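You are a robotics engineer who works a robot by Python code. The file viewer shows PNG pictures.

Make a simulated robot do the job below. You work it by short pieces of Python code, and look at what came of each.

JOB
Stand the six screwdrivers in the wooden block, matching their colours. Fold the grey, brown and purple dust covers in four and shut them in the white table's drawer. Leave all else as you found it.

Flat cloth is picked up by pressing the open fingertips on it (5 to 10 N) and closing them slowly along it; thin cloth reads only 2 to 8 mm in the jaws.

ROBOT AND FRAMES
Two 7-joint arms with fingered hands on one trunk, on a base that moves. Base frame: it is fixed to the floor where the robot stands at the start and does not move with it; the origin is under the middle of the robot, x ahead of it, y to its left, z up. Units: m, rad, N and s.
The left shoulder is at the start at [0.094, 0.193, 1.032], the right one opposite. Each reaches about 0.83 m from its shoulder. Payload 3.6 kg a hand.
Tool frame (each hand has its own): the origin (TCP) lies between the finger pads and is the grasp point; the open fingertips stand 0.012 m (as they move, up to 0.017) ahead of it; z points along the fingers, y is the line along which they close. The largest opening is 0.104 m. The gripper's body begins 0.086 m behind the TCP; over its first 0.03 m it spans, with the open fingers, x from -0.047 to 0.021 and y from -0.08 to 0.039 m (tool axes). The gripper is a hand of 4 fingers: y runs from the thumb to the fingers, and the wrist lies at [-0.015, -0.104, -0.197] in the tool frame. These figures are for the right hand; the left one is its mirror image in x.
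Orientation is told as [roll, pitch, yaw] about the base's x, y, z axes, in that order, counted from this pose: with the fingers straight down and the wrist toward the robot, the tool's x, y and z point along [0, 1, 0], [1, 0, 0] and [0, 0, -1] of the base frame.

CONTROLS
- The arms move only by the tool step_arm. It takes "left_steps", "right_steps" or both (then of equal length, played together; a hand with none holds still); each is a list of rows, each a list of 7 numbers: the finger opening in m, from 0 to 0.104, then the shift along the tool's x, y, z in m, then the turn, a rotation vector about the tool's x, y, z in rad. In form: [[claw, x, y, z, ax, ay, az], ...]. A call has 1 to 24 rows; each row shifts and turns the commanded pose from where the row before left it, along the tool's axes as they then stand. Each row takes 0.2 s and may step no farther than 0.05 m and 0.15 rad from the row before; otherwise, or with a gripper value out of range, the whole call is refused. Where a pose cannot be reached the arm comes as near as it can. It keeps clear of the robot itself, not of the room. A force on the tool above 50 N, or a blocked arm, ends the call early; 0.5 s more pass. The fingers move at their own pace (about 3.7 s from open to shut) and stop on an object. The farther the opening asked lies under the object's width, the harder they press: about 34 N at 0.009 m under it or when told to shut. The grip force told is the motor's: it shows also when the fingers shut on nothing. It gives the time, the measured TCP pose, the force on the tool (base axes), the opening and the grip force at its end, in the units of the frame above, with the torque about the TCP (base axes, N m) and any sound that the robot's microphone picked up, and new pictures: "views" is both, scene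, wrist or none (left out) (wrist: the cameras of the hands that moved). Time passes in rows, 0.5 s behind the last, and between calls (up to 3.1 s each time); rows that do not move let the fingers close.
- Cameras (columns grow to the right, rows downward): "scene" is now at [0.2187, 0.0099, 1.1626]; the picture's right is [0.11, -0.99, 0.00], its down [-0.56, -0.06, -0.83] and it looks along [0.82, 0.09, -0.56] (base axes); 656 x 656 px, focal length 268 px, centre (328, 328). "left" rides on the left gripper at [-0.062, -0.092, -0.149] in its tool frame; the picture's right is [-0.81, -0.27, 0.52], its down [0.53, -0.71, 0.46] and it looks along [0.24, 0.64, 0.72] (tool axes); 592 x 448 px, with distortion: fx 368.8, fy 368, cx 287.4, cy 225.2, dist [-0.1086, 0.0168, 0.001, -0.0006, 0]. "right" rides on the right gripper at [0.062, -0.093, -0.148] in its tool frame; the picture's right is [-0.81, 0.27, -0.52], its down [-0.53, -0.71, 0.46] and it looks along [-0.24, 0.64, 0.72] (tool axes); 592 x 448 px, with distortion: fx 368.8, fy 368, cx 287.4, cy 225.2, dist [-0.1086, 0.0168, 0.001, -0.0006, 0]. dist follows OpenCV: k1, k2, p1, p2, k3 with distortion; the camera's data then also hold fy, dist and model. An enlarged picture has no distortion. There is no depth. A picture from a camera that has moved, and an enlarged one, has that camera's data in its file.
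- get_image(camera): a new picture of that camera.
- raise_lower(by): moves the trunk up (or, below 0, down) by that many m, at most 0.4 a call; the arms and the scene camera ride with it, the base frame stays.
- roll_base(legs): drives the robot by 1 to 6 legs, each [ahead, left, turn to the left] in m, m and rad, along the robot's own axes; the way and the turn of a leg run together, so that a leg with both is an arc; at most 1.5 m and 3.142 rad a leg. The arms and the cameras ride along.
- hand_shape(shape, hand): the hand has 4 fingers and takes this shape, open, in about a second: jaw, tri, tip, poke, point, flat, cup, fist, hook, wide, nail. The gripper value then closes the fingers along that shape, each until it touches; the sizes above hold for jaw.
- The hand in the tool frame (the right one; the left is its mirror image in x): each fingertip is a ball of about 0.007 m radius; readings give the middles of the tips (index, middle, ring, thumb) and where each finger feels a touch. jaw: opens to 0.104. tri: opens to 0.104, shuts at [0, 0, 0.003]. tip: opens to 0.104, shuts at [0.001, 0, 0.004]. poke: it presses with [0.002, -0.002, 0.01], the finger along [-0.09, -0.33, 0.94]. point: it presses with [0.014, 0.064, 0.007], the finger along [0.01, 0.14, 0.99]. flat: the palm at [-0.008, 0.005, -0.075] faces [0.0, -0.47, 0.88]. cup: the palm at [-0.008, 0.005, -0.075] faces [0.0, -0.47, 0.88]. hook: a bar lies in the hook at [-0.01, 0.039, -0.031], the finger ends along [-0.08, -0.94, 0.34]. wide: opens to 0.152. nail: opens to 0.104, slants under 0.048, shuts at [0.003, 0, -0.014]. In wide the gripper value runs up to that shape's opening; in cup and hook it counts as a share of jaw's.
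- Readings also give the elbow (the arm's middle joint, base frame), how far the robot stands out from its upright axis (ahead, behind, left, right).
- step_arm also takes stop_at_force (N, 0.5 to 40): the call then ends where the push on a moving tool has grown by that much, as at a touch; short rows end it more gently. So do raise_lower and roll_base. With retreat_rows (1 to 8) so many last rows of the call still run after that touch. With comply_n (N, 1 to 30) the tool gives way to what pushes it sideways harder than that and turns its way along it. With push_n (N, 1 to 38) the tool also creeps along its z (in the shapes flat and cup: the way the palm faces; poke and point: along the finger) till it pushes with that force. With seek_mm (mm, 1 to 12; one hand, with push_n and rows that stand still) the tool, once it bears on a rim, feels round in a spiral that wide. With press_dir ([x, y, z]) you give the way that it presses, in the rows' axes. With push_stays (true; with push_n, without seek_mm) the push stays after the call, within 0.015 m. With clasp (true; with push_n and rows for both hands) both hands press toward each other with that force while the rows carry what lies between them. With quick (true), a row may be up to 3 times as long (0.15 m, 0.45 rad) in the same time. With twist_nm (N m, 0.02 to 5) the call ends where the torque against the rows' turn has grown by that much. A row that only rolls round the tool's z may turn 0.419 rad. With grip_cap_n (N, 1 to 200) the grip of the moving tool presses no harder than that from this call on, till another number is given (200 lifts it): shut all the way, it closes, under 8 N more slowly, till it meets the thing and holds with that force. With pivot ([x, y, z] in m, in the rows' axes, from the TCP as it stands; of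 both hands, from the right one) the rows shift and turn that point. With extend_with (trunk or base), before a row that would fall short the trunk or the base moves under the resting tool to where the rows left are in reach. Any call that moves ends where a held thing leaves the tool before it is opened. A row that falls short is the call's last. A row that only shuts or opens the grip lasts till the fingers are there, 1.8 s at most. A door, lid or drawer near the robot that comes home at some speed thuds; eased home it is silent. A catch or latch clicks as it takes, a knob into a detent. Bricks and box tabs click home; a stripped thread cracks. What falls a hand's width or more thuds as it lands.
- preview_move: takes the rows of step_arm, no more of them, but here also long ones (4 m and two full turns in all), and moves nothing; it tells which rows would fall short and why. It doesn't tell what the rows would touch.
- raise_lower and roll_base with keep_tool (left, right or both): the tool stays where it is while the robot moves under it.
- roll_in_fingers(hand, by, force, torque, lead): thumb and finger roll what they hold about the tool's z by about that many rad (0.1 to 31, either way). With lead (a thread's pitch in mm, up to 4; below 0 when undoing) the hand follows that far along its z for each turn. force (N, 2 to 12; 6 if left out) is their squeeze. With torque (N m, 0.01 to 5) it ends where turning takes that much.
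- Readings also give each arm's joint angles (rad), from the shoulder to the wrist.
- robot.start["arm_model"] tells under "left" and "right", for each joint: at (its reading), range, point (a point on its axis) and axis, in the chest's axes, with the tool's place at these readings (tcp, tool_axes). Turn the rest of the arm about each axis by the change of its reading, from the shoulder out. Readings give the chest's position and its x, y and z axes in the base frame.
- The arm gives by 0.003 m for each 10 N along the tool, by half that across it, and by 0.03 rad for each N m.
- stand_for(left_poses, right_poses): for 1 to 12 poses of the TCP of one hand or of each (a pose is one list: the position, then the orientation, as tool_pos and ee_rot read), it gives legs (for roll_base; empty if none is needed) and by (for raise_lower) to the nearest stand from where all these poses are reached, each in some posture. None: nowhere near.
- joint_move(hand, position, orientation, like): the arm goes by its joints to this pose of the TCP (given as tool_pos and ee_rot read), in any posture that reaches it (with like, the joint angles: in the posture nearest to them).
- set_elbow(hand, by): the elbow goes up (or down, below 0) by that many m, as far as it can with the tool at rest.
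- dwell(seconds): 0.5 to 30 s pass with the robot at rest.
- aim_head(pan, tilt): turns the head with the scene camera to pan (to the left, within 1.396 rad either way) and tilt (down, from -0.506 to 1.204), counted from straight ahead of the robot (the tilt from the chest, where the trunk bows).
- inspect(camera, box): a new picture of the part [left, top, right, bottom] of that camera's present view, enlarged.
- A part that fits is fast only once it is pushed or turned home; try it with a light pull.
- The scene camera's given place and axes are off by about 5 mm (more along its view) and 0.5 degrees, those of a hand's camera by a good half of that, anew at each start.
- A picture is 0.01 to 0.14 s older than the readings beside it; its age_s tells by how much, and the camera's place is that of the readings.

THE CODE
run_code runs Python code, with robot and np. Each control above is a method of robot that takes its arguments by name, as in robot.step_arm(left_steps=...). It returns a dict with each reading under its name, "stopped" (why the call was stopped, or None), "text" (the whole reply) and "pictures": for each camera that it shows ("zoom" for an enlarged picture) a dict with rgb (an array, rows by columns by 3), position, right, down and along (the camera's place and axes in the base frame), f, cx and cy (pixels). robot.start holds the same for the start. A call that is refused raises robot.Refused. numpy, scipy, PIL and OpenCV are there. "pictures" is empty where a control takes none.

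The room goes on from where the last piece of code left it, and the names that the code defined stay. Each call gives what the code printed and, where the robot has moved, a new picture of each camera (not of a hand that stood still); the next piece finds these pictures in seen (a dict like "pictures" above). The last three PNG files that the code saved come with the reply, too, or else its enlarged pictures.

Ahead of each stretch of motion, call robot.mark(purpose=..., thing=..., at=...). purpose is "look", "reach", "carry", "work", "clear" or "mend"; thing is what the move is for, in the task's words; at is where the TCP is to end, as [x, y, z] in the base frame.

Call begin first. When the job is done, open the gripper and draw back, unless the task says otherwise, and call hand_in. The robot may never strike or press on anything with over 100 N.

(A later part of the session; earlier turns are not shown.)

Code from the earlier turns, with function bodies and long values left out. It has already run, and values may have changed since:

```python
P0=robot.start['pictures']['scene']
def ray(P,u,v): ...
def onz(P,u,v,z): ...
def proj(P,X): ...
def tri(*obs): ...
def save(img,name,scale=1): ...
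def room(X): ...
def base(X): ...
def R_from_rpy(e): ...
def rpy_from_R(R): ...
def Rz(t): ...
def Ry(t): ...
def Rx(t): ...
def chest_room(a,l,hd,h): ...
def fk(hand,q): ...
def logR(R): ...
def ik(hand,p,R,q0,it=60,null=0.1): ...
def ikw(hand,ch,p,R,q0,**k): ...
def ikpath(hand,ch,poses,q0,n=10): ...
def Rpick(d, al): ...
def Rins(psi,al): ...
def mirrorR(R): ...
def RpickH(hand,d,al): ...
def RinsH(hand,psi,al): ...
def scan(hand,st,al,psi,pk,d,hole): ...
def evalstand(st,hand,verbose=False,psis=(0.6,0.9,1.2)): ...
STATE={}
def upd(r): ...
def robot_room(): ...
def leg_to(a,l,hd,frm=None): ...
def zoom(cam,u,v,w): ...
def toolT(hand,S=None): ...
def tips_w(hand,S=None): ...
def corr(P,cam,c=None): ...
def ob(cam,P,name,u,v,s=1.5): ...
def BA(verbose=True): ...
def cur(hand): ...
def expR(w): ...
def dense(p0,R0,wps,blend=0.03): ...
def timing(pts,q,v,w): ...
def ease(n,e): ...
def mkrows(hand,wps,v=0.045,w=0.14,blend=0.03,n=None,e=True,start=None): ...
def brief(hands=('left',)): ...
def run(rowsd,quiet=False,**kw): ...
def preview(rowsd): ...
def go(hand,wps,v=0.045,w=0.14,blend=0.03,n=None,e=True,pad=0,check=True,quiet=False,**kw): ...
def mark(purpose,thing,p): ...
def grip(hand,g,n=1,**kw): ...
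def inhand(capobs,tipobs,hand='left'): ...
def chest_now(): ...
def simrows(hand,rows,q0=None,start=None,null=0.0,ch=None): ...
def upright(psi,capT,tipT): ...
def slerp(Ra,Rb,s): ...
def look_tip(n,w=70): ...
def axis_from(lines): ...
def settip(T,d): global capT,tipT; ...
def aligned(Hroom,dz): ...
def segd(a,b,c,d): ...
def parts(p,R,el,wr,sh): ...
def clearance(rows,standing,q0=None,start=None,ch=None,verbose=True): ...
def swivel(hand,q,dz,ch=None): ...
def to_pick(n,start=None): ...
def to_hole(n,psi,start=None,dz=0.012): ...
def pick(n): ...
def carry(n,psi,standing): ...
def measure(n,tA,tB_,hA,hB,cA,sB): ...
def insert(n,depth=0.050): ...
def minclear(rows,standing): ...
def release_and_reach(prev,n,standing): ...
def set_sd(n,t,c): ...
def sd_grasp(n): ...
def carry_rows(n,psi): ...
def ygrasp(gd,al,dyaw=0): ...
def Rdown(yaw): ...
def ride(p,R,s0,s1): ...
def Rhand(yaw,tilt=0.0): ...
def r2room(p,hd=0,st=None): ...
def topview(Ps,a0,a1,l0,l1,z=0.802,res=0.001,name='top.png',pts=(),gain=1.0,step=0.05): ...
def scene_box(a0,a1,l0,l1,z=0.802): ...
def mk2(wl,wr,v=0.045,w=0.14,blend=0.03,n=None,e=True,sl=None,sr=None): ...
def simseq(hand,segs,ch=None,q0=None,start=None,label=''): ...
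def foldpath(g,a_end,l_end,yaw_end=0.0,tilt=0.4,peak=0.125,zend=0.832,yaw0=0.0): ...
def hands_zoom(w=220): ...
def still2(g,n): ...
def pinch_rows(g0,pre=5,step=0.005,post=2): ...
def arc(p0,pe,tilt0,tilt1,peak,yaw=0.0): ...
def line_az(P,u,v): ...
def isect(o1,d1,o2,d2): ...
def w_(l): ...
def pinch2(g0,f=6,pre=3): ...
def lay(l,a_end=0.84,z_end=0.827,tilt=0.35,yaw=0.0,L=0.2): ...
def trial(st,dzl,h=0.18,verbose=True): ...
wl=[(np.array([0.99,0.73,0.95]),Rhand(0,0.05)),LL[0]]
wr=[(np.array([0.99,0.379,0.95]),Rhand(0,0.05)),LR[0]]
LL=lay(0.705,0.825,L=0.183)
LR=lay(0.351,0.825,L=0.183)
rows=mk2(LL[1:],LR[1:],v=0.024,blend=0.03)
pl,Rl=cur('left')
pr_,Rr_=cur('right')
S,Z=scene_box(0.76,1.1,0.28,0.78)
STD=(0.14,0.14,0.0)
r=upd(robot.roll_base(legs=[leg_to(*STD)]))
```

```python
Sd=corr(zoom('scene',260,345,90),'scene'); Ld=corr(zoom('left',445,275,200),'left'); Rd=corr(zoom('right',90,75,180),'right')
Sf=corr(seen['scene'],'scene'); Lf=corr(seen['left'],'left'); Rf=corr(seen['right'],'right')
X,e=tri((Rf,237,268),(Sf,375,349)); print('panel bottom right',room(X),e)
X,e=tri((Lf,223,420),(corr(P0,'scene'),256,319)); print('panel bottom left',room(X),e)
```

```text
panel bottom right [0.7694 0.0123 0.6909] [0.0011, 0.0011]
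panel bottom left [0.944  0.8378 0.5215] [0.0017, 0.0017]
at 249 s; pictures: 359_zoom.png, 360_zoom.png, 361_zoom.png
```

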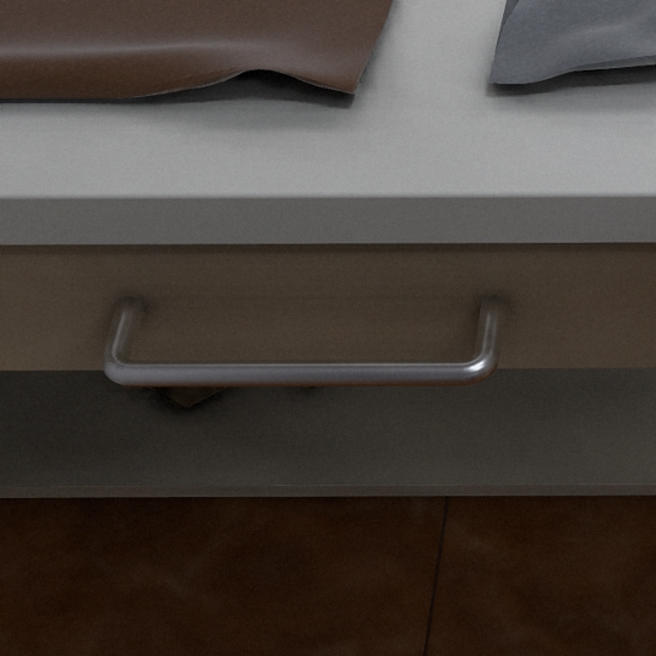

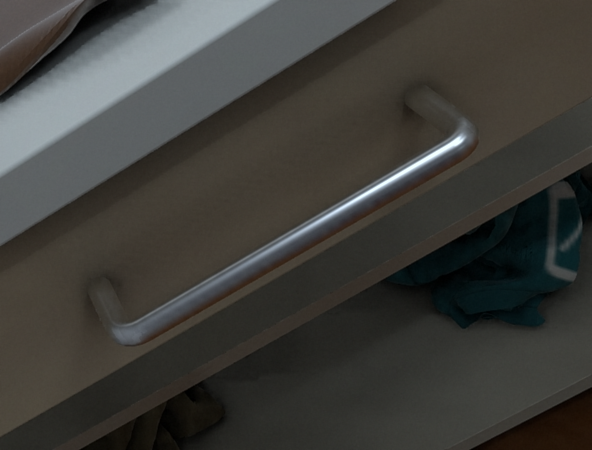

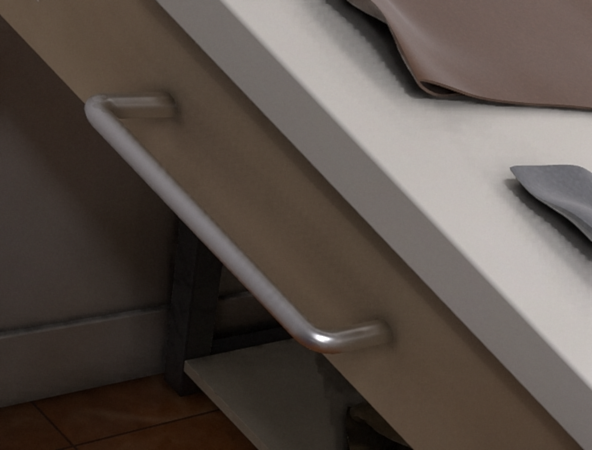

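```python
for n,o in dict(cornerL=((Sd,114,374),(Ld,124,340),(Rd,90,107)),cornerR=((Sd,487,372),(Ld,474,137),(Rd,317,345)),footL=((Sd,131,306),(Ld,99,287),(Rd,168,104)),footR=((Sd,491,305),(Ld,416,97),(Rd,382,332))).items():
    X,e=tri(*o); print(n,room(X),e)
def ona(P,u,v,a):
    o,d=ray(P,u,v); o=room(o); d=room(d); return o+d*(a-o[0])/d[0]
print('panel BL',ona(Lf,223,420,0.771),'table edge top/bottom',ona(Sd,300,197,0.759),ona(Sd,300,243,0.759),ona(Ld,200,62,0.759),ona(Ld,200,122,0.759),'bar dia',np.linalg.norm(ona(Sd,300,363,0.73)-ona(Sd,300,387,0.73))*0.72)
for tilt in (0.9,1.1):
    hp=np.array([0.736,0.345,0.728]); Rh=Rhand(0,tilt)
    simseq('left',[[(hp-Rh[:,2]*0.06,Rh),(hp,Rh)],[(hp-[0.15,0,0],Rh)],[(hp-[0.32,0,0],Rh)]],label=str(tilt))
```

```text
cornerL [0.7384 0.4134 0.7262] [0.0016, 0.0014, 0.0013]
cornerR [0.7392 0.2748 0.7253] [0.0016, 0.0014, 0.0014]
footL [0.7703 0.4137 0.7268] [0.001, 0.0014, 0.0014]
footR [0.7719 0.276  0.7244] [0.0007, 0.0005, 0.0005]
panel BL [0.771  0.6755 0.6849] table edge top/bottom [0.759  0.3305 0.8024] [0.759  0.3356 0.7775] [0.759  0.3365 0.7955] [0.759  0.3475 0.7744] bar dia 0.010846712930475602
0.9 left [0.74 0.34 0.73] [ 0.5   0.08 -0.06  1.12  0.17  0.36 -0.07] m 0.27 e 0.000 elb [0.26 0.36 0.9 ] l[0.36 0.45] zmin 0.90 wr [0.52 0.36 0.77]
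0.9 left [0.59 0.34 0.73] [ 0.03  0.08 -0.03  1.55  0.17  0.39 -0.09] m 0.48 e 0.000 elb [0.11 0.37 0.91] l[0.37 0.37] zmin 0.90 wr [0.37 0.36 0.77]
0.9 left [0.42 0.34 0.73] [-0.4   0.1  -0.04  1.69  0.16  0.69 -0.08] m 0.49 e 0.000 elb [-0.    0.37  0.98] l[0.37 0.37] zmin 0.92 wr [0.2  0.36 0.77]
1.1 left [0.74 0.34 0.73] [ 0.6   0.09 -0.14  0.81  0.2   0.77 -0.05] m 0.26 e 0.000 elb [0.29 0.37 0.91] l[0.37 0.45] zmin 0.90 wr [0.51 0.36 0.72]
1.1 left [0.59 0.34 0.73] [ 0.11  0.12 -0.1   1.31  0.21  0.76 -0.1 ] m 0.50 e 0.000 elb [0.14 0.38 0.91] l[0.37 0.38] zmin 0.90 wr [0.36 0.36 0.72]
1.1 left [0.42 0.34 0.73] [-0.3   0.13 -0.1   1.46  0.2   1.02 -0.1 ] m 0.52 e 0.000 elb [0.02 0.38 0.96] l[0.38 0.38] zmin 0.91 wr [0.19 0.36 0.72]
at 249 s; pictures: none, as the robot has not moved
```

```python
Rh=Rhand(0,1.1); hp=np.array([0.738,0.344,0.7258])+Rh[:,2]*0.003
mark('reach','drawer handle',hp)
r=go('left',[(np.array([0.62,0.36,0.79]),Rhand(0,0.95),0.03),(hp-Rh[:,2]*0.045,Rh)],v=0.035,blend=0.05)
r=go('left',[(hp,Rh)],n=5,stop_at_force=8)
Lz=zoom('left',290,290,220); save(Lz['rgb'],'z.png')
if not r['stopped']:
    r=grip('left',0.0,n=2); print(r.get('left_touch'),STATE['left_fingertips'])
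```

```text
left p [0.7008 0.3435 0.7449] rpy [ 0.005 -1.1   -0.009] F [-0.2 -0.2 -0.3] w 0.0296 gf 0.2 q [0.424, 0.094, -0.094, 1.101, 0.183, 0.653, -0.073] elb [0.24 0.37 0.9 ]
left p [0.7403 0.3445 0.7247] rpy [ 0.004 -1.1    0.002] F [-0.2  0.  -0.1] w 0.0296 gf 0.1 q [0.635, 0.075, -0.115, 0.749, 0.173, 0.794, -0.045] elb [0.3  0.36 0.91]
left p [0.7409 0.3444 0.7238] rpy [ 0.005 -1.098  0.002] F [ 1.9  0.1 -0.1] w 0.002 gf 33.8 q [0.637, 0.075, -0.117, 0.742, 0.171, 0.796, -0.044] elb [0.3  0.36 0.91]
[[-0.0073, 0.0036, 0.0029], [0.0084, 0.0041, 0.0026], None, [-0.0004, -0.0057, 0.0023]] [[-0.0077, 0.0067, 0.0043], [0.0082, 0.0072, 0.0038], [0.0253, -0.0069, -0.0621], [-0.0004, -0.0113, 0.0021]]
at 256 s; pictures: scene, left, z.png
```

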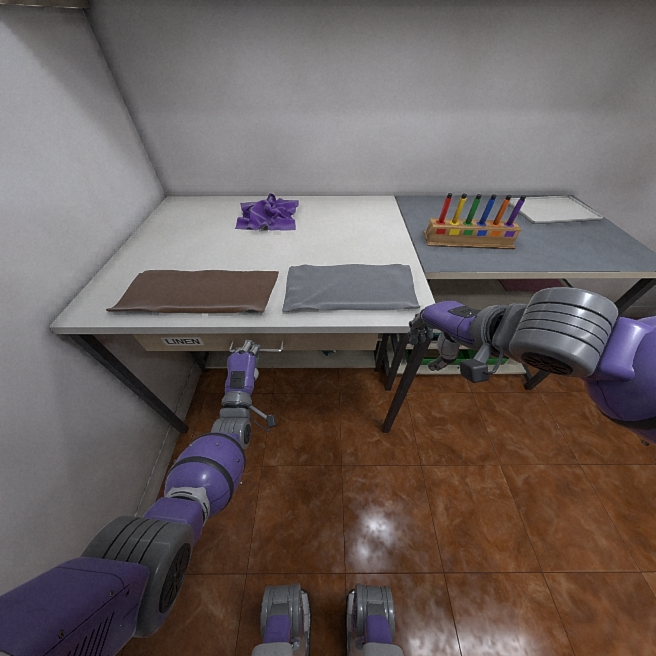

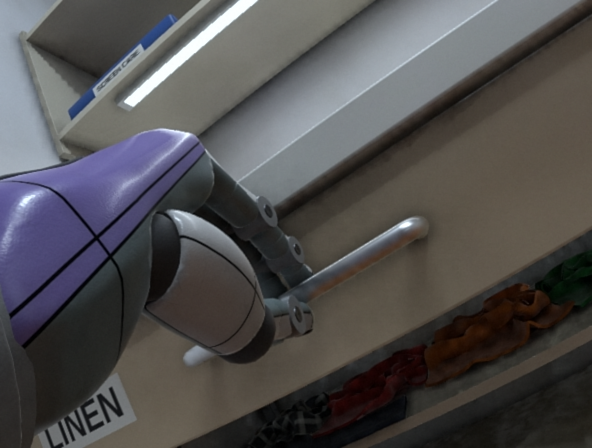

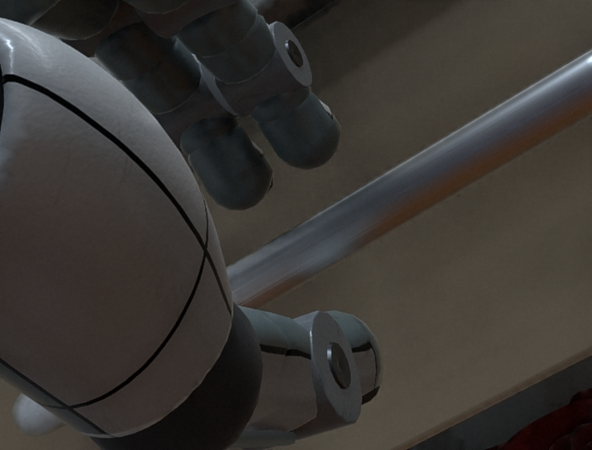

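```python
H0,RH0=cur('left')
mark('work','drawer',H0-[0.3,0,0])
r=go('left',[(H0-[0.05,0,0],RH0)],n=6,stop_at_force=30); print(r.get('left_touch'))
if not r['stopped']:
    r=go('left',[(H0-[0.17,0,0],RH0)],v=0.014); print(r.get('left_touch'))
```

```text
stopped: stopped in row 3 (left hand): the held thing left the tool; the commanded pose is now the measured one {'stopped in row 3 (left hand)': 'the held thing left the tool; the commanded pose is now the measured one'}
left p [0.7168 0.3443 0.7243] rpy [ 0.004 -1.1    0.002] F [-0.1 -0.   0.2] w 0.0 gf 33.7 q [0.538, 0.08, -0.106, 0.876, 0.176, 0.763, -0.056] elb [0.27 0.36 0.9 ]
None
at 257 s; pictures: scene, left
```

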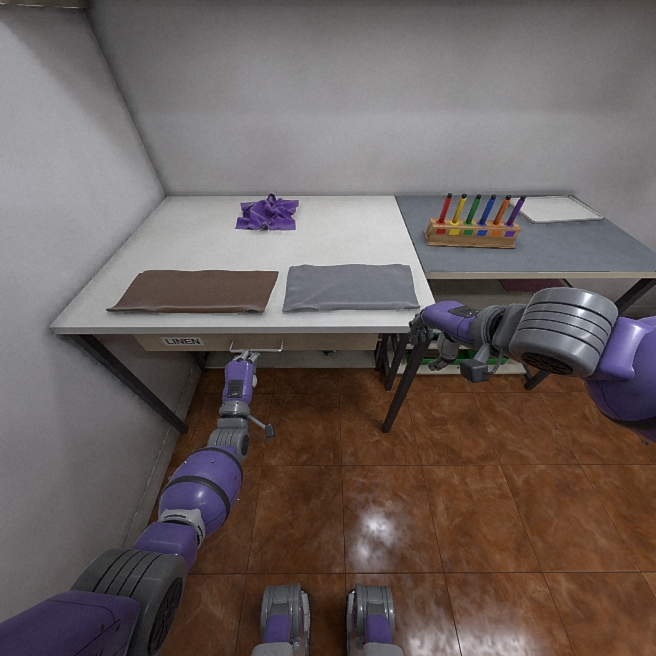

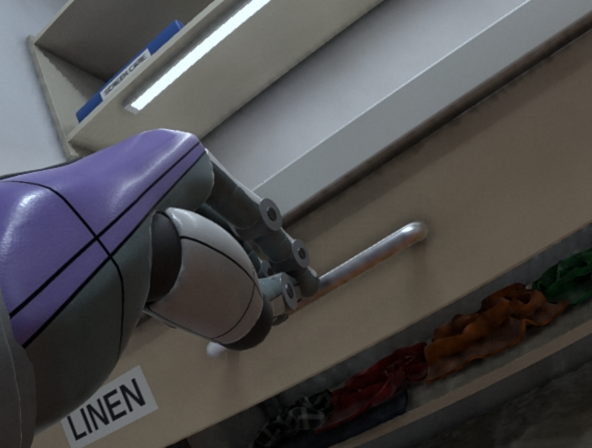

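```python
BAR=np.array([0.7385,0.344,0.7255])
Rh=Rhand(0,0.8); hp=BAR+Rh[:,2]*0.010+[-0.001,0,0]
mark('mend','drawer handle',hp)
r=go('left',[(hp-Rh[:,2]*0.036,Rh,0.023)],n=6)
r=go('left',[(hp,Rh)],n=6,stop_at_force=6)
Lz=zoom('left',290,290,220); save(Lz['rgb'],'z.png'); Rz_=zoom('right',70,75,150); save(Rz_['rgb'],'z2.png')
if not r['stopped']:
    r=grip('left',0.0,n=2); print(r.get('left_touch'),STATE['left_fingertips'])
```

```text
left p [0.7186 0.3437 0.7429] rpy [-0.002 -0.801  0.005] F [-0.2  0.  -0.3] w 0.0222 gf 0.2 q [0.408, 0.058, -0.017, 1.361, 0.197, 0.103, -0.136] elb [0.23 0.36 0.9 ]
left p [0.7444 0.345  0.7186] rpy [-0.003 -0.803 -0.001] F [-2.9  1.  -0.9] w 0.0222 gf 0.1 q [0.532, 0.082, -0.065, 1.126, 0.206, 0.222, -0.105] elb [0.27 0.37 0.9 ]
left p [0.7465 0.3443 0.7135] rpy [-0.003 -0.792 -0.002] F [ 5.5 -0.2 -3.4] w 0.0 gf 33.9 q [0.543, 0.082, -0.068, 1.105, 0.206, 0.223, -0.103] elb [0.27 0.36 0.9 ]
[[-0.0078, 0.0057, -0.0049], [0.0087, 0.003, -0.0033], None, [-0.0008, -0.0009, -0.0057]] [[-0.0077, 0.0049, 0.0033], [0.0094, 0.0029, 0.0023], [0.0245, -0.0064, -0.0622], [0.0002, -0.0027, 0.0008]]
at 262 s; pictures: scene, left, z.png, z2.png
```

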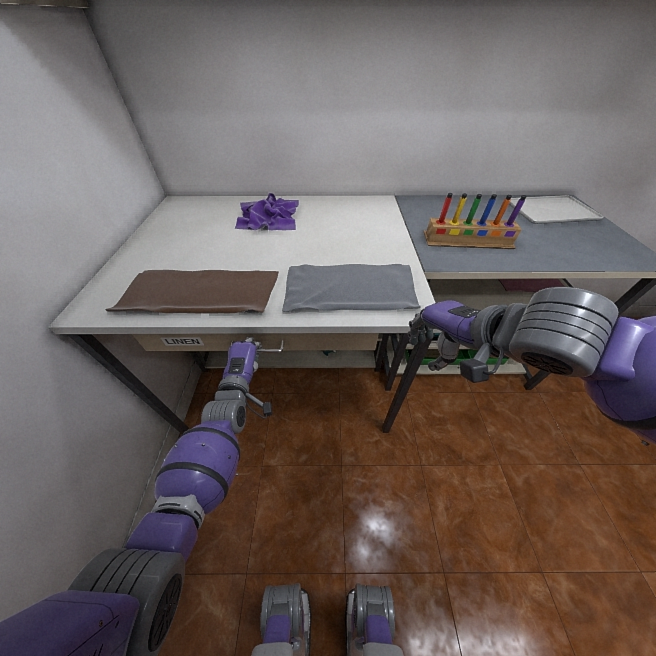

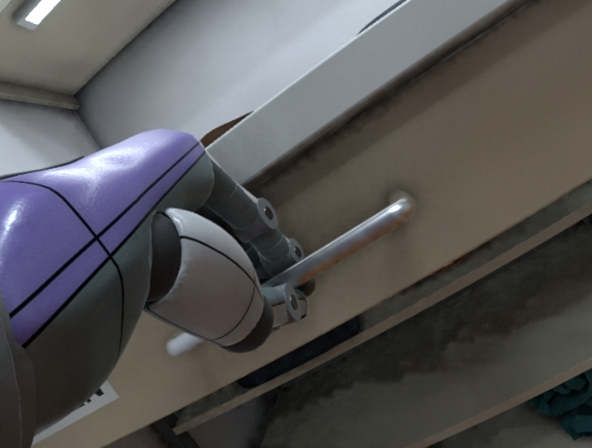

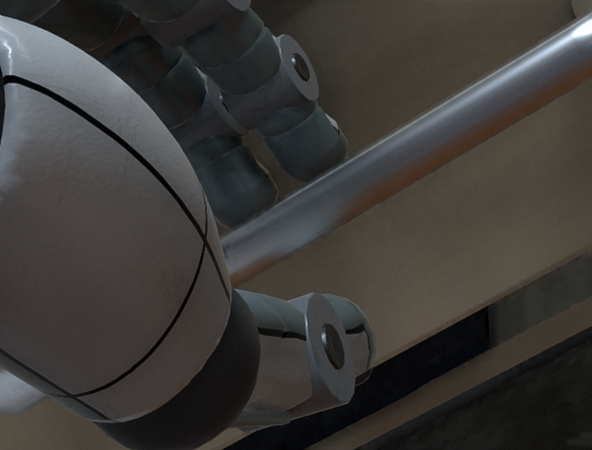

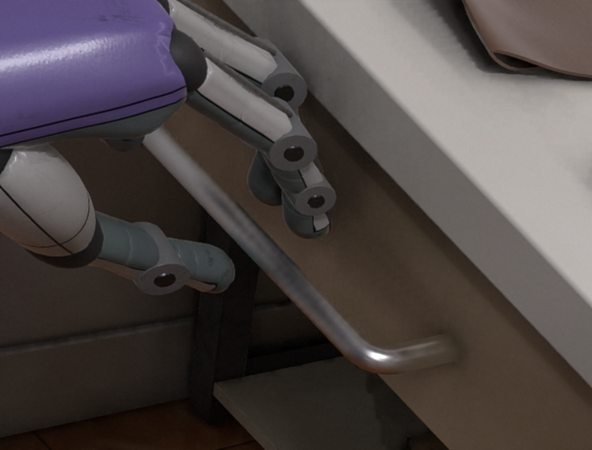

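```python
H0,RH0=cur('left')
mark('work','drawer',H0-[0.3,0,0])
r=go('left',[(H0-[0.04,0,0.002],RH0)],n=7,e=False,stop_at_force=38); print(r.get('left_touch'),STATE['left_fingertips']); print(r['text'][-300:])
```

```text
left p [0.712  0.3449 0.7132] rpy [-0.007 -0.796  0.004] F [17.9  1.6 -4. ] w 0.0 gf 34.3 q [0.421, 0.079, -0.049, 1.244, 0.204, 0.206, -0.112] elb [0.23 0.37 0.9 ]
[[-0.0102, 0.0072, -0.0059], [0.008, 0.0058, -0.0032], None, [-0.0005, -0.0008, -0.0053]] [[-0.0097, 0.0062, 0.0048], [0.0094, 0.0029, 0.0023], [0.0248, -0.0052, -0.065], [0.0002, -0.0027, 0.0008]]
vel left (down, up): [-0.441, 0.096]
robot x, y, heading: [0.1923, 0.0888, -0.376]
stands out: [0.58, 0.26, 0.28, 0.54]
chest position: [0.2307, 0.0709, 1.2183]
chest axes: [[0.8465, -0.3349, -0.4139], [0.3677, 0.9299, -0.0004], [0.385, -0.1519, 0.9103]]
head pan, tilt: [0.002, 0.85]
stops so far: 2
at 265 s; pictures: scene, left
```

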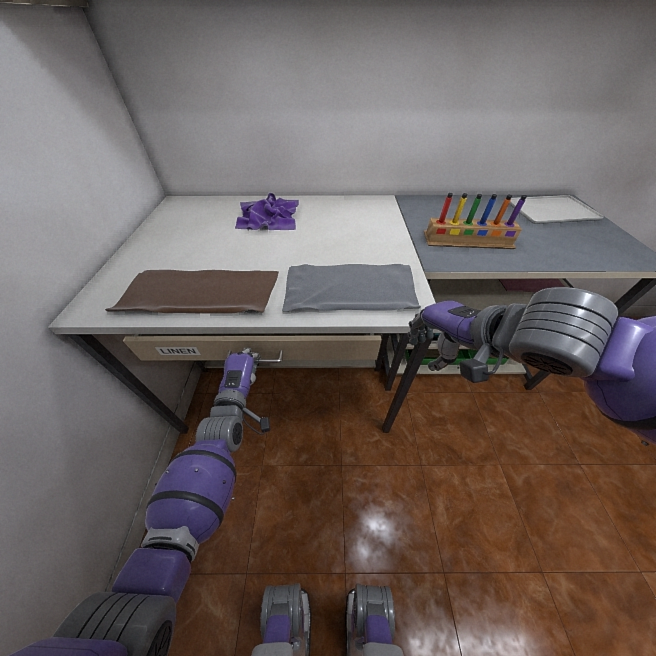

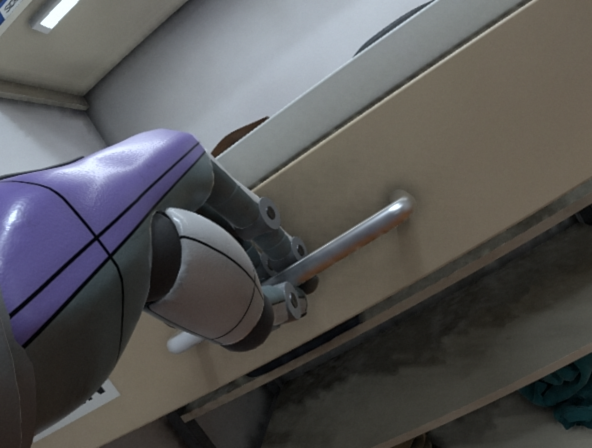

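```python
p,R=cur('left')
r=go('left',[(p-[0.13,0,0],R)],v=0.012); print(r.get('left_touch'))
if not r['stopped']:
    p,R=cur('left'); r=go('left',[(p-[0.15,0,0],R)],n=20,e=False,stop_at_force=9); print(r.get('left_touch'))
```

```text
left p [0.5821 0.345  0.713 ] rpy [-0.007 -0.796  0.004] F [17.7 -0.3 -3.9] w 0.0 gf 33.9 q [0.023, 0.082, -0.026, 1.587, 0.197, 0.262, -0.113] elb [0.11 0.37 0.91]
[[-0.0101, 0.0088, -0.0065], [0.0082, 0.0046, -0.003], None, [0.0001, -0.001, -0.0053]]
left p [0.4328 0.3449 0.713 ] rpy [-0.005 -0.798  0.002] F [17.6 -0.9 -5.7] w 0.0 gf 34.4 q [-0.37, 0.099, -0.035, 1.728, 0.182, 0.52, -0.098] elb [0.   0.37 0.97]
[[-0.01, 0.0081, -0.006], [0.0081, 0.0054, -0.0033], None, [-0.0009, -0.0008, -0.0047]]
at 274 s; pictures: scene, left
```

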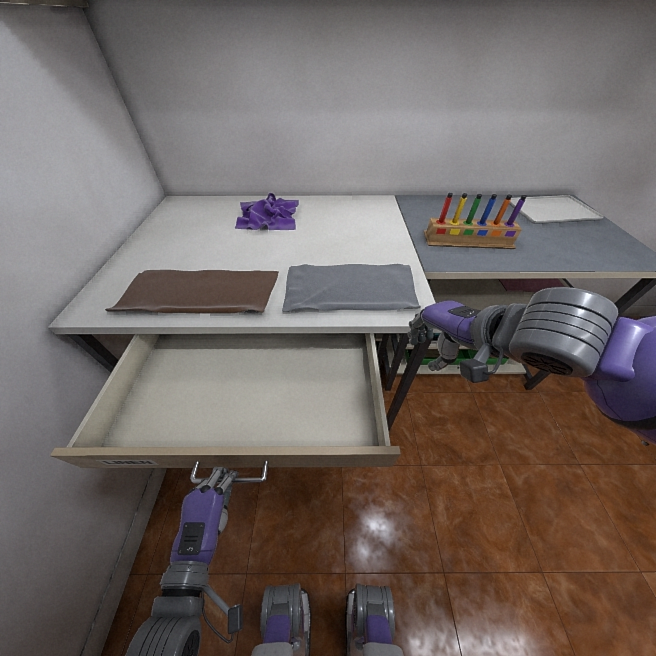

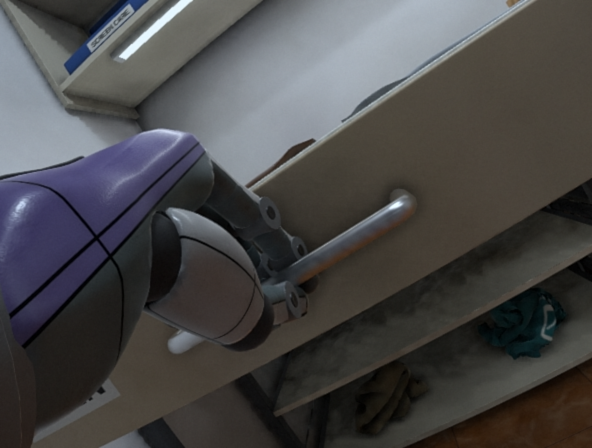

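```python
Sf=corr(seen['scene'],'scene'); Zd=corr(zoom('scene',228,400,360),'scene'); save(np.clip(Zd['rgb']*1.4,0,255),'z.png')
for z in (0.69,0.70,0.71): print(z,[room(onz(Sf,u,v,z)).round(3) for u,v in ((103,447),(377,446),(152,348),(364,347))])
print([room(onz(Sf,u,v,0.772)).round(3) for u,v in ((52,456),(400,455),(58,449),(399,447),(72,446),(385,444))])
def pairposes(c,al=0.0,far='left',d=0.145,yawk=1.0):
    # c: middle of the two pinches; returns dict hand->(p,R)
    out={}
    for hand in ('left','right'):
        s=1 if hand==far else -1; yaw=(-np.pi/2 if hand=='left' else np.pi/2)
        out[hand]=(np.array(c,float)+[s*d/2,0,0],Ry(-al*(1 if hand==far else -0.0))@Rhand(yaw))
    return out
SEEDA={'left':[1.2,0.6,-0.8,1.5,1.2,-1.1,-0.8],'right':[1.2,0.6,-0.8,1.5,1.2,-1.1,-0.8]}
for far,cl,sts in (('left',0.083,[(0.36,0.05,0,0.18),(0.36,0.05,-0.3,0.18),(0.36,0.0,-0.3,0.12),(0.36,0.05,-0.45,0.18)]),('right',0.083,[(0.36,0.15,0.3,0.18),(0.36,0.15,0.45,0.18)]),('right',0.52,[(0.36,0.42,0.3,0.18),(0.36,0.42,0.5,0.18),(0.36,0.42,0.4,0.12)]),('left',0.52,[(0.36,0.42,0,0.12),(0.36,0.42,-0.2,0.18)])):
    for st in sts:
        ch=chest_room(*st); s=''
        for hand,(p,R) in pairposes([0.915 if cl<0.3 else 0.90,cl,0.815],0.1,far).items():
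            q,e,m,pts=ikw(hand,ch,p,R,SEEDA[hand],it=40); s+=' %s %s e%.3f elb%s'%(hand[0],q.round(1),e,pts[3].round(2))
        print(far,cl,st,s)
```

```text
0.69 [array([0.503, 0.651, 0.69 ]), array([0.503, 0.039, 0.69 ]), array([0.778, 0.659, 0.69 ]), array([0.779, 0.043, 0.69 ])]
0.7 [array([0.5  , 0.642, 0.7  ]), array([0.5  , 0.041, 0.7  ]), array([0.771, 0.651, 0.7  ]), array([0.771, 0.045, 0.7  ])]
0.71 [array([0.497, 0.634, 0.71 ]), array([0.497, 0.043, 0.71 ]), array([0.763, 0.643, 0.71 ]), array([0.764, 0.046, 0.71 ])]
[array([0.462, 0.672, 0.772]), array([0.461, 0.012, 0.772]), array([0.474, 0.669, 0.772]), array([0.475, 0.011, 0.772]), array([0.48 , 0.646, 0.772]), array([0.481, 0.038, 0.772])]
left 0.083 (0.36, 0.05, 0, 0.18)  l [ 1.5  0.1 -0.9  0.4  1.5 -1.2 -1.5] e0.000 elb[0.71 0.24 1.08] r [ 1.3  0.4 -1.1  1.4  1.3 -1.1 -0.8] e0.000 elb[ 0.66 -0.23  1.02]
left 0.083 (0.36, 0.05, -0.3, 0.18)  l [ 1.2  0.6 -0.8  1.1  1.5 -1.1 -1.2] e0.000 elb[0.72 0.31 1.04] r [ 1.4 -0.  -1.3  1.   1.5 -1.1 -1. ] e0.000 elb[ 0.63 -0.19  1.05]
left 0.083 (0.36, 0.0, -0.3, 0.12)  l [ 1.3  0.8 -0.8  1.3  1.6 -1.2 -1.1] e0.000 elb[0.72 0.31 1.01] r [ 1.6 -0.1 -1.3  1.1  1.5 -1.1 -0.8] e0.000 elb[ 0.65 -0.23  1.02]
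left 0.083 (0.36, 0.05, -0.45, 0.18)  l [ 1.1  0.8 -0.6  1.2  1.5 -1.1 -1.2] e0.000 elb[0.73 0.33 1.04] r [ 1.5 -0.3 -1.3  0.8  1.5 -1.1 -1.2] e0.000 elb[ 0.61 -0.16  1.06]
right 0.083 (0.36, 0.15, 0.3, 0.18)  l [ 1.4 -0.1 -1.3  1.   1.4 -1.1 -1. ] e0.000 elb[0.63 0.36 1.05] r [ 1.2  0.7 -0.7  1.1  1.5 -1.2 -1.3] e0.000 elb[ 0.72 -0.13  1.05]
right 0.083 (0.36, 0.15, 0.45, 0.18)  l [ 1.5 -0.4 -1.4  0.7  1.5 -1.1 -1.2] e0.000 elb[0.61 0.33 1.07] r [ 1.   0.9 -0.6  1.2  1.6 -1.1 -1.2] e0.000 elb[ 0.72 -0.14  1.05]
right 0.52 (0.36, 0.42, 0.3, 0.18)  l [ 1.4  0.3 -1.2  1.3  1.5 -1.2 -1.1] e0.000 elb[0.59 0.76 1.04] r [ 1.3  0.4 -0.9  1.   1.3 -1.1 -1. ] e0.000 elb[0.74 0.24 1.04]
right 0.52 (0.36, 0.42, 0.5, 0.18)  l [ 1.4 -0.  -1.3  1.   1.6 -1.3 -1.3] e0.000 elb[0.57 0.72 1.05] r [ 1.2  0.7 -0.8  1.3  1.3 -1.  -0.9] e0.000 elb[0.76 0.22 1.03]
right 0.52 (0.36, 0.42, 0.4, 0.12)  l [ 1.6  0.2 -1.3  1.3  1.6 -1.3 -1. ] e0.000 elb[0.59 0.77 1.01] r [ 1.4  0.6 -0.9  1.3  1.4 -1.1 -0.8] e0.000 elb[0.77 0.21 1.  ]
left 0.52 (0.36, 0.42, 0, 0.12)  l [ 1.5  0.4 -1.   1.   1.6 -1.3 -1.3] e0.000 elb[0.69 0.72 1.02] r [ 1.5  0.3 -1.2  1.5  1.3 -1.1 -0.5] e0.000 elb[0.69 0.17 0.99]
left 0.52 (0.36, 0.42, -0.2, 0.18)  l [ 1.3  0.6 -0.8  1.1  1.5 -1.2 -1.3] e0.000 elb[0.7  0.72 1.05] r [ 1.4 -0.  -1.3  1.1  1.4 -1.1 -0.8] e0.000 elb[0.64 0.21 1.04]
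at 274 s; pictures: z.png
```

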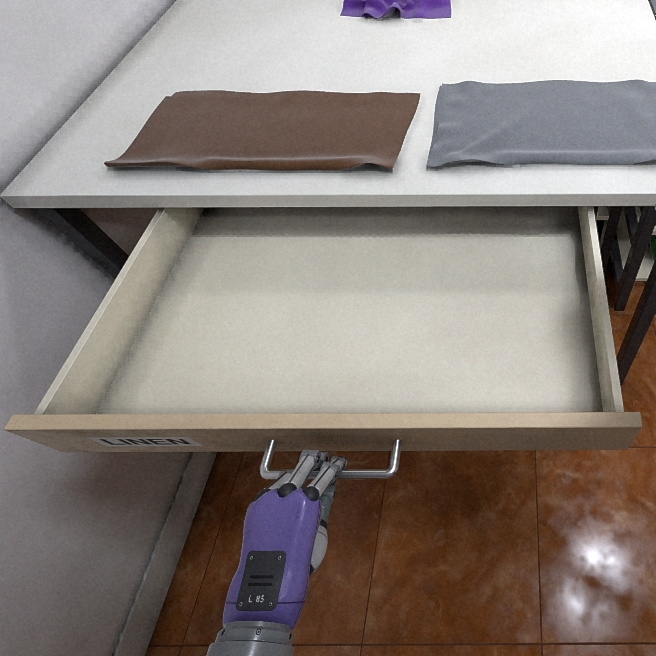

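```python
def Rpair(hand,al=0.0,roll=0.0):
    return Rx(roll)@Ry(-al)@Rhand(-np.pi/2 if hand=='left' else np.pi/2)
ALF=0.06
def pair(anear,d,l,z,roll=0.0,dl=0.0):
    return {'left':(np.array([anear+d,l+dl,z]),Rpair('left',ALF,roll)),'right':(np.array([anear,l,z]),Rpair('right',0.0,roll))}
here=robot_room(); STP=(0.35,0.03,-0.25); STL=(0.17,0.13,-0.15); d=0.148
pre=pair(0.842,d,0.083,0.90)
p,R=cur('left'); out=p-R[:,2]*0.045
wl=[(out,R,0.024),(out+[0.0,-0.01,0.10],Rhand(-0.3,0.5),0.04),ride(*pre['left'],STP,here)]; wr=[ride(*pre['right'],STP,here)+(0.04,)]
for hand,w in (('left',wl),('right',wr)):
    q,_=simseq(hand,[w],label='now')
    q,st=simseq(hand,[[pair(0.842,d,0.083,0.815)[hand]],[pair(0.842,d,0.083,1.01)[hand]]],ch=chest_room(*STP,0.18),q0=q,start=pre[hand],label='pick')
    st=ride(*st,STP,STL)
    q,st=simseq(hand,[[pair(0.53,d,0.075,1.0)[hand]],[pair(0.53,d,0.07,0.91)[hand]],[pair(0.53,d,0.26,0.725,-0.25)[hand]]],ch=chest_room(*STL,0.18),q0=q,start=st,label='lay ')
rows=mk2(wl,wr,blend=0.04); print(len(rows['left']),preview(rows))
```

```text
now left [0.75 0.36 0.9 ] [ 1.45  0.62 -0.83  1.04  1.55 -1.32 -1.16] m 0.03 e 0.000 elb [0.45 0.51 1.09] l[0.37 0.63] zmin 0.99 wr [0.73 0.46 1.1 ]
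pick left [0.99 0.08 0.82] [ 1.37  0.53 -0.84  0.84  1.55 -1.21 -1.34] m 0.75 e 0.000 elb [0.72 0.28 1.06] l[0.28 0.29] zmin 1.06 wr [0.99 0.19 1.01]
pick left [0.99 0.08 1.01] [ 1.62  0.65 -0.81  1.14  1.58 -1.49 -0.99] m 0.52 e 0.000 elb [0.74 0.31 1.13] l[0.29 0.31] zmin 1.07 wr [0.99 0.19 1.21]
lay  left [0.68 0.08 1.  ] [ 1.52  0.52 -0.93  1.69  1.41 -1.37 -0.47] m 0.54 e 0.000 elb [0.53 0.41 1.1 ] l[0.41 0.45] zmin 1.10 wr [0.68 0.18 1.2 ]
lay  left [0.68 0.07 0.91] [ 1.37  0.51 -0.99  1.62  1.32 -1.22 -0.57] m 0.69 e 0.000 elb [0.52 0.41 1.06] l[0.41 0.41] zmin 1.06 wr [0.68 0.17 1.11]
lay  left [0.68 0.26 0.72] [ 0.92  0.72 -0.75  1.13  1.88 -1.06 -1.67] m 0.83 e 0.000 elb [0.42 0.48 1.  ] l[0.42 0.48] zmin 1.00 wr [0.68 0.41 0.89]
now right [0.61 0.32 0.9 ] [ 1.54 -0.01 -1.23  1.17  1.47 -1.21 -0.81] m 0.21 e 0.000 elb [ 0.49 -0.01  1.08] l[-0.31 -0.01] zmin 1.05 wr [0.65 0.23 1.1 ]
pick right [0.84 0.08 0.82] [ 1.42 -0.05 -1.27  1.    1.45 -1.1  -0.98] m 0.35 e 0.000 elb [ 0.63 -0.2   1.05] l[-0.21 -0.20] zmin 1.05 wr [ 0.86 -0.02  1.01]
pick right [0.84 0.08 1.01] [ 1.71  0.   -1.14  1.27  1.55 -1.36 -0.66] m 0.37 e 0.000 elb [ 0.66 -0.22  1.13] l[-0.22 -0.20] zmin 1.06 wr [ 0.86 -0.02  1.21]
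lay  right [0.53 0.08 1.  ] [ 1.51  0.64 -1.05  2.11  1.57 -1.34 -0.37] m 0.40 e 0.000 elb [ 0.42 -0.27  1.1 ] l[-0.27 -0.12] zmin 1.10 wr [ 0.55 -0.03  1.2 ]
lay  right [0.53 0.07 0.91] [ 1.34  0.67 -1.14  2.06  1.42 -1.21 -0.52] m 0.41 e 0.000 elb [ 0.39 -0.27  1.06] l[-0.27 -0.27] zmin 1.06 wr [ 0.55 -0.03  1.11]
lay  right [0.53 0.26 0.72] [ 1.21 -0.07 -1.5   1.28  0.93 -1.1  -0.4 ] m 0.33 e 0.000 elb [ 0.43 -0.05  0.99] l[-0.26 -0.05] zmin 0.99 wr [0.55 0.21 0.94]
14 True
at 274 s; pictures: scene
```

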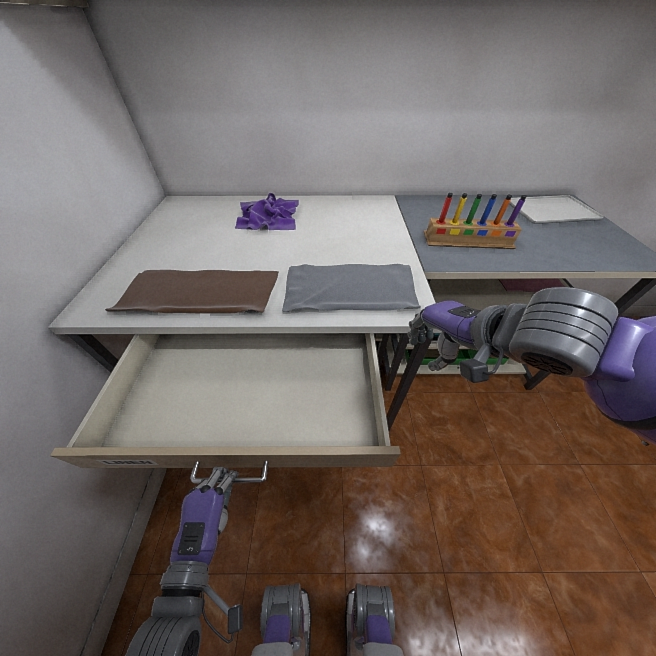

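```python
mark('clear','drawer handle',out)
p,R=cur('left')
r=run({'left':mkrows('left',[(p+[0.004,0,0.002],R,0.0)],n=1,e=False)+[[0.024,0,0,0,0,0,0]]})
p,R=cur('left'); out=p-R[:,2]*0.04
wl=[(out,R,0.024),(out+[0.01,0,0.07],R,0.04),(np.array([0.56,0.35,0.87]),Rhand(-0.5,0.45)),ride(*pre['left'],STP,here)]
simseq('left',[wl])
rows=mk2(wl,wr,blend=0.03,v=0.035); assert preview(rows)
mark('reach','grey dust cover',pre['left'][0])
r=run(rows)
```

```text
left p [0.429  0.3457 0.7193] rpy [-0.002 -0.801 -0.003] F [ 0.1 -0.1 -0.1] w 0.0254 gf 0.0 q [-0.389, 0.103, -0.031, 1.752, 0.182, 0.513, -0.099] elb [0.   0.37 0.98]
 left [0.75 0.36 0.9 ] [ 1.46  0.62 -0.84  1.03  1.56 -1.32 -1.17] m 0.18 e 0.000 elb [0.45 0.5  1.09] l[0.37 0.62] zmin 0.99 wr [0.73 0.46 1.1 ]
left p [0.7549 0.3587 0.8996] rpy [ 0.054  0.005 -1.33 ] F [0.1 0.4 0.2] w 0.0402 gf 0.0 q [1.435, 0.585, -0.766, 1.014, 1.494, -1.363, -1.169] elb [0.45 0.5  1.08]
right p [0.6109 0.3236 0.9003] rpy [ 0.    -0.002  1.815] F [-0.3  0.3  0.1] w 0.0398 gf 0.1 q [1.524, -0.016, -1.201, 1.168, 1.445, -1.23, -0.815] elb [ 0.49 -0.01  1.08]
at 279 s; pictures: scene, right, left
```

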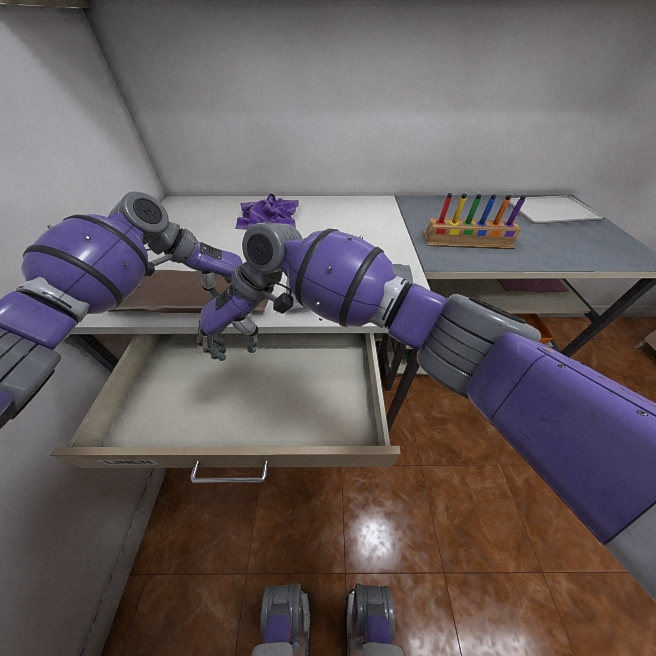

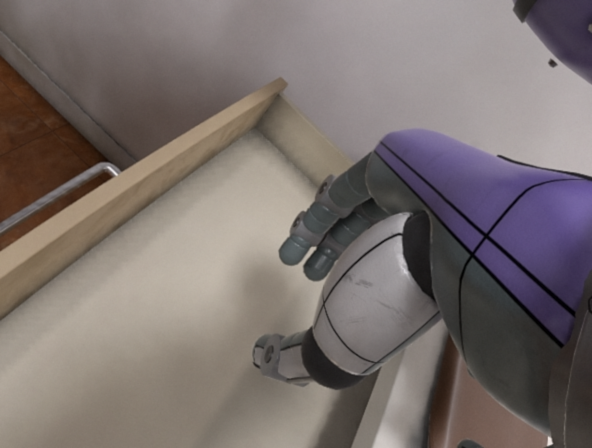

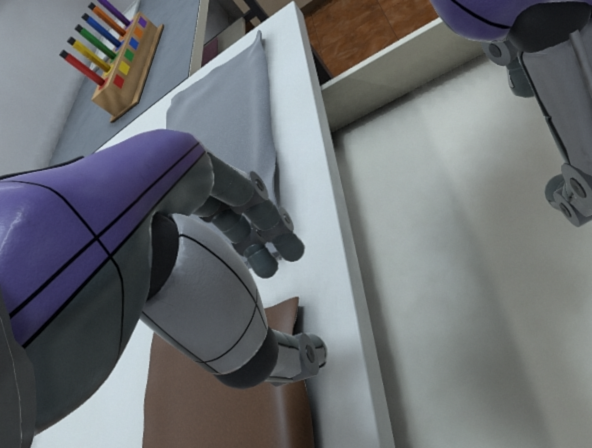

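```python
Rf=corr(seen['right'],'right'); Lf=corr(seen['left'],'left')
print('floor corner',ona(Rf,256,128,0.476),'top',ona(Rf,279,93,0.476),'floor edge',ona(Rf,100,240,0.476))
def onl(P,u,v,l):
    o,d=ray(P,u,v); o=room(o); d=room(d); return o+d*(l-o[1])/d[1]
print('right wall foot',onl(Lf,470,68,0.045),'top',onl(Lf,400,42,0.04), onl(Rf,256,128,0.64))
r=upd(robot.roll_base(legs=[leg_to(*STP)])); print(r['stopped'],robot_room()); brief(['left','right'])
```

```text
floor corner [0.476  0.6791 0.6751] top [0.476  0.6687 0.7575] floor edge [0.476  0.3693 0.6905]
right wall foot [0.594  0.045  0.6883] top [0.656  0.04   0.7694] [0.4841 0.64   0.7067]
None [ 0.3419  0.0278 -0.262 ]
left p [0.9853 0.0728 0.8992] rpy [ 0.054  0.005 -1.588] F [ 0.2 -0.   0.2] w 0.0402 gf 0.0 q [1.433, 0.586, -0.764, 1.018, 1.492, -1.361, -1.168] elb [0.72 0.29 1.08]
right p [0.8373 0.0756 0.9   ] rpy [-0.    -0.003  1.554] F [0.1 0.3 0.3] w 0.0398 gf 0.1 q [1.524, -0.016, -1.201, 1.166, 1.443, -1.23, -0.815] elb [ 0.63 -0.22  1.08]
at 281 s; pictures: scene, right, left
```

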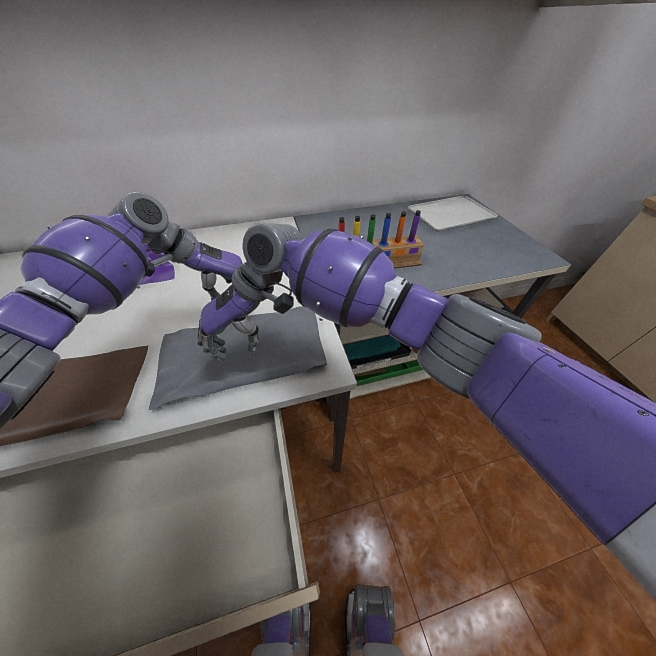

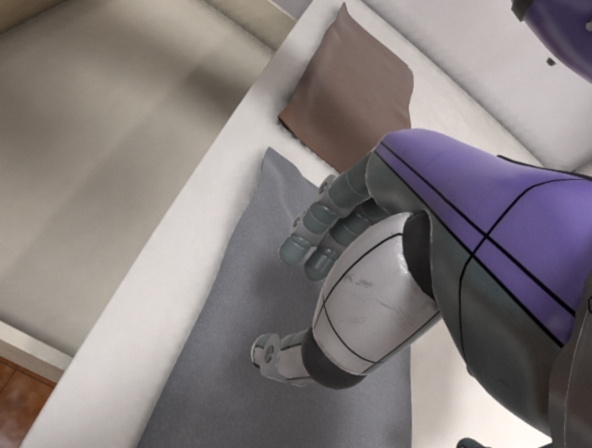

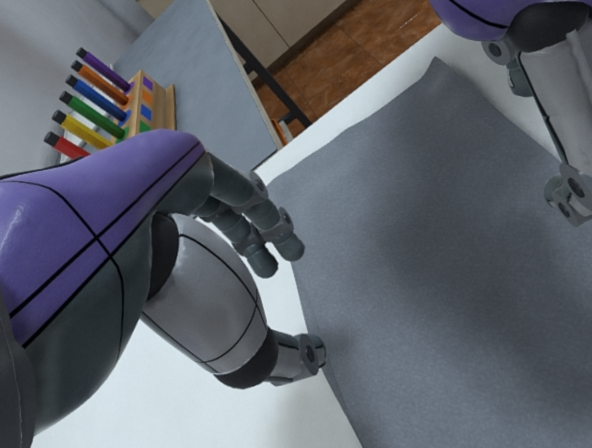

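```python
gl=np.array([0.988,0.079,0.8155]); gr=np.array([0.845,0.084,0.8155]); RL=Rpair('left',0.04); RR=Rpair('right',0.0)
mark('reach','grey dust cover',gl)
rows=mk2([(gl+[0,0,0.03],RL,0.04),(gl,RL)],[(gr+[0,0,0.03],RR,0.04),(gr,RR)],v=0.02); assert preview(rows); r=run(rows)
mark('work','grey dust cover',gl)
r=pinch2(0.04,f=8,pre=4)
HL,HR=hands_zoom(330)
S,Z=scene_box(0.76,1.1,-0.16,0.30); topview([S,Z],0.72,1.1,-0.2,0.35,name='top.png',res=0.0008,gain=1.3)
```

```text
left p [0.9876 0.0793 0.8159] rpy [ 0.042 -0.002 -1.571] F [-0.   0.1  0.2] w 0.0402 gf 0.0 q [1.372, 0.494, -0.764, 0.768, 1.497, -1.253, -1.372] elb [0.72 0.26 1.06]
right p [0.8451 0.0839 0.8157] rpy [ 0.    -0.002  1.571] F [-0.3  0.5  0.1] w 0.0398 gf 0.1 q [1.543, -0.101, -1.477, 0.876, 1.695, -1.002, -1.056] elb [ 0.63 -0.19  1.08]
left p [0.9876 0.0789 0.8132] rpy [ 0.042 -0.005 -1.571] F [-1.9  0.1  8.9] w 0.0 gf 34.0 q [1.374, 0.485, -0.759, 0.742, 1.499, -1.25, -1.391] elb [0.72 0.26 1.06]
right p [0.846  0.0846 0.8136] rpy [-0.005 -0.003  1.571] F [2.6 0.3 8.4] w 0.0 gf 33.8 q [1.534, -0.11, -1.47, 0.857, 1.691, -0.998, -1.072] elb [ 0.63 -0.19  1.08]
None None 287.2
at 288 s; pictures: scene, right, left, hands.png, top.png
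```

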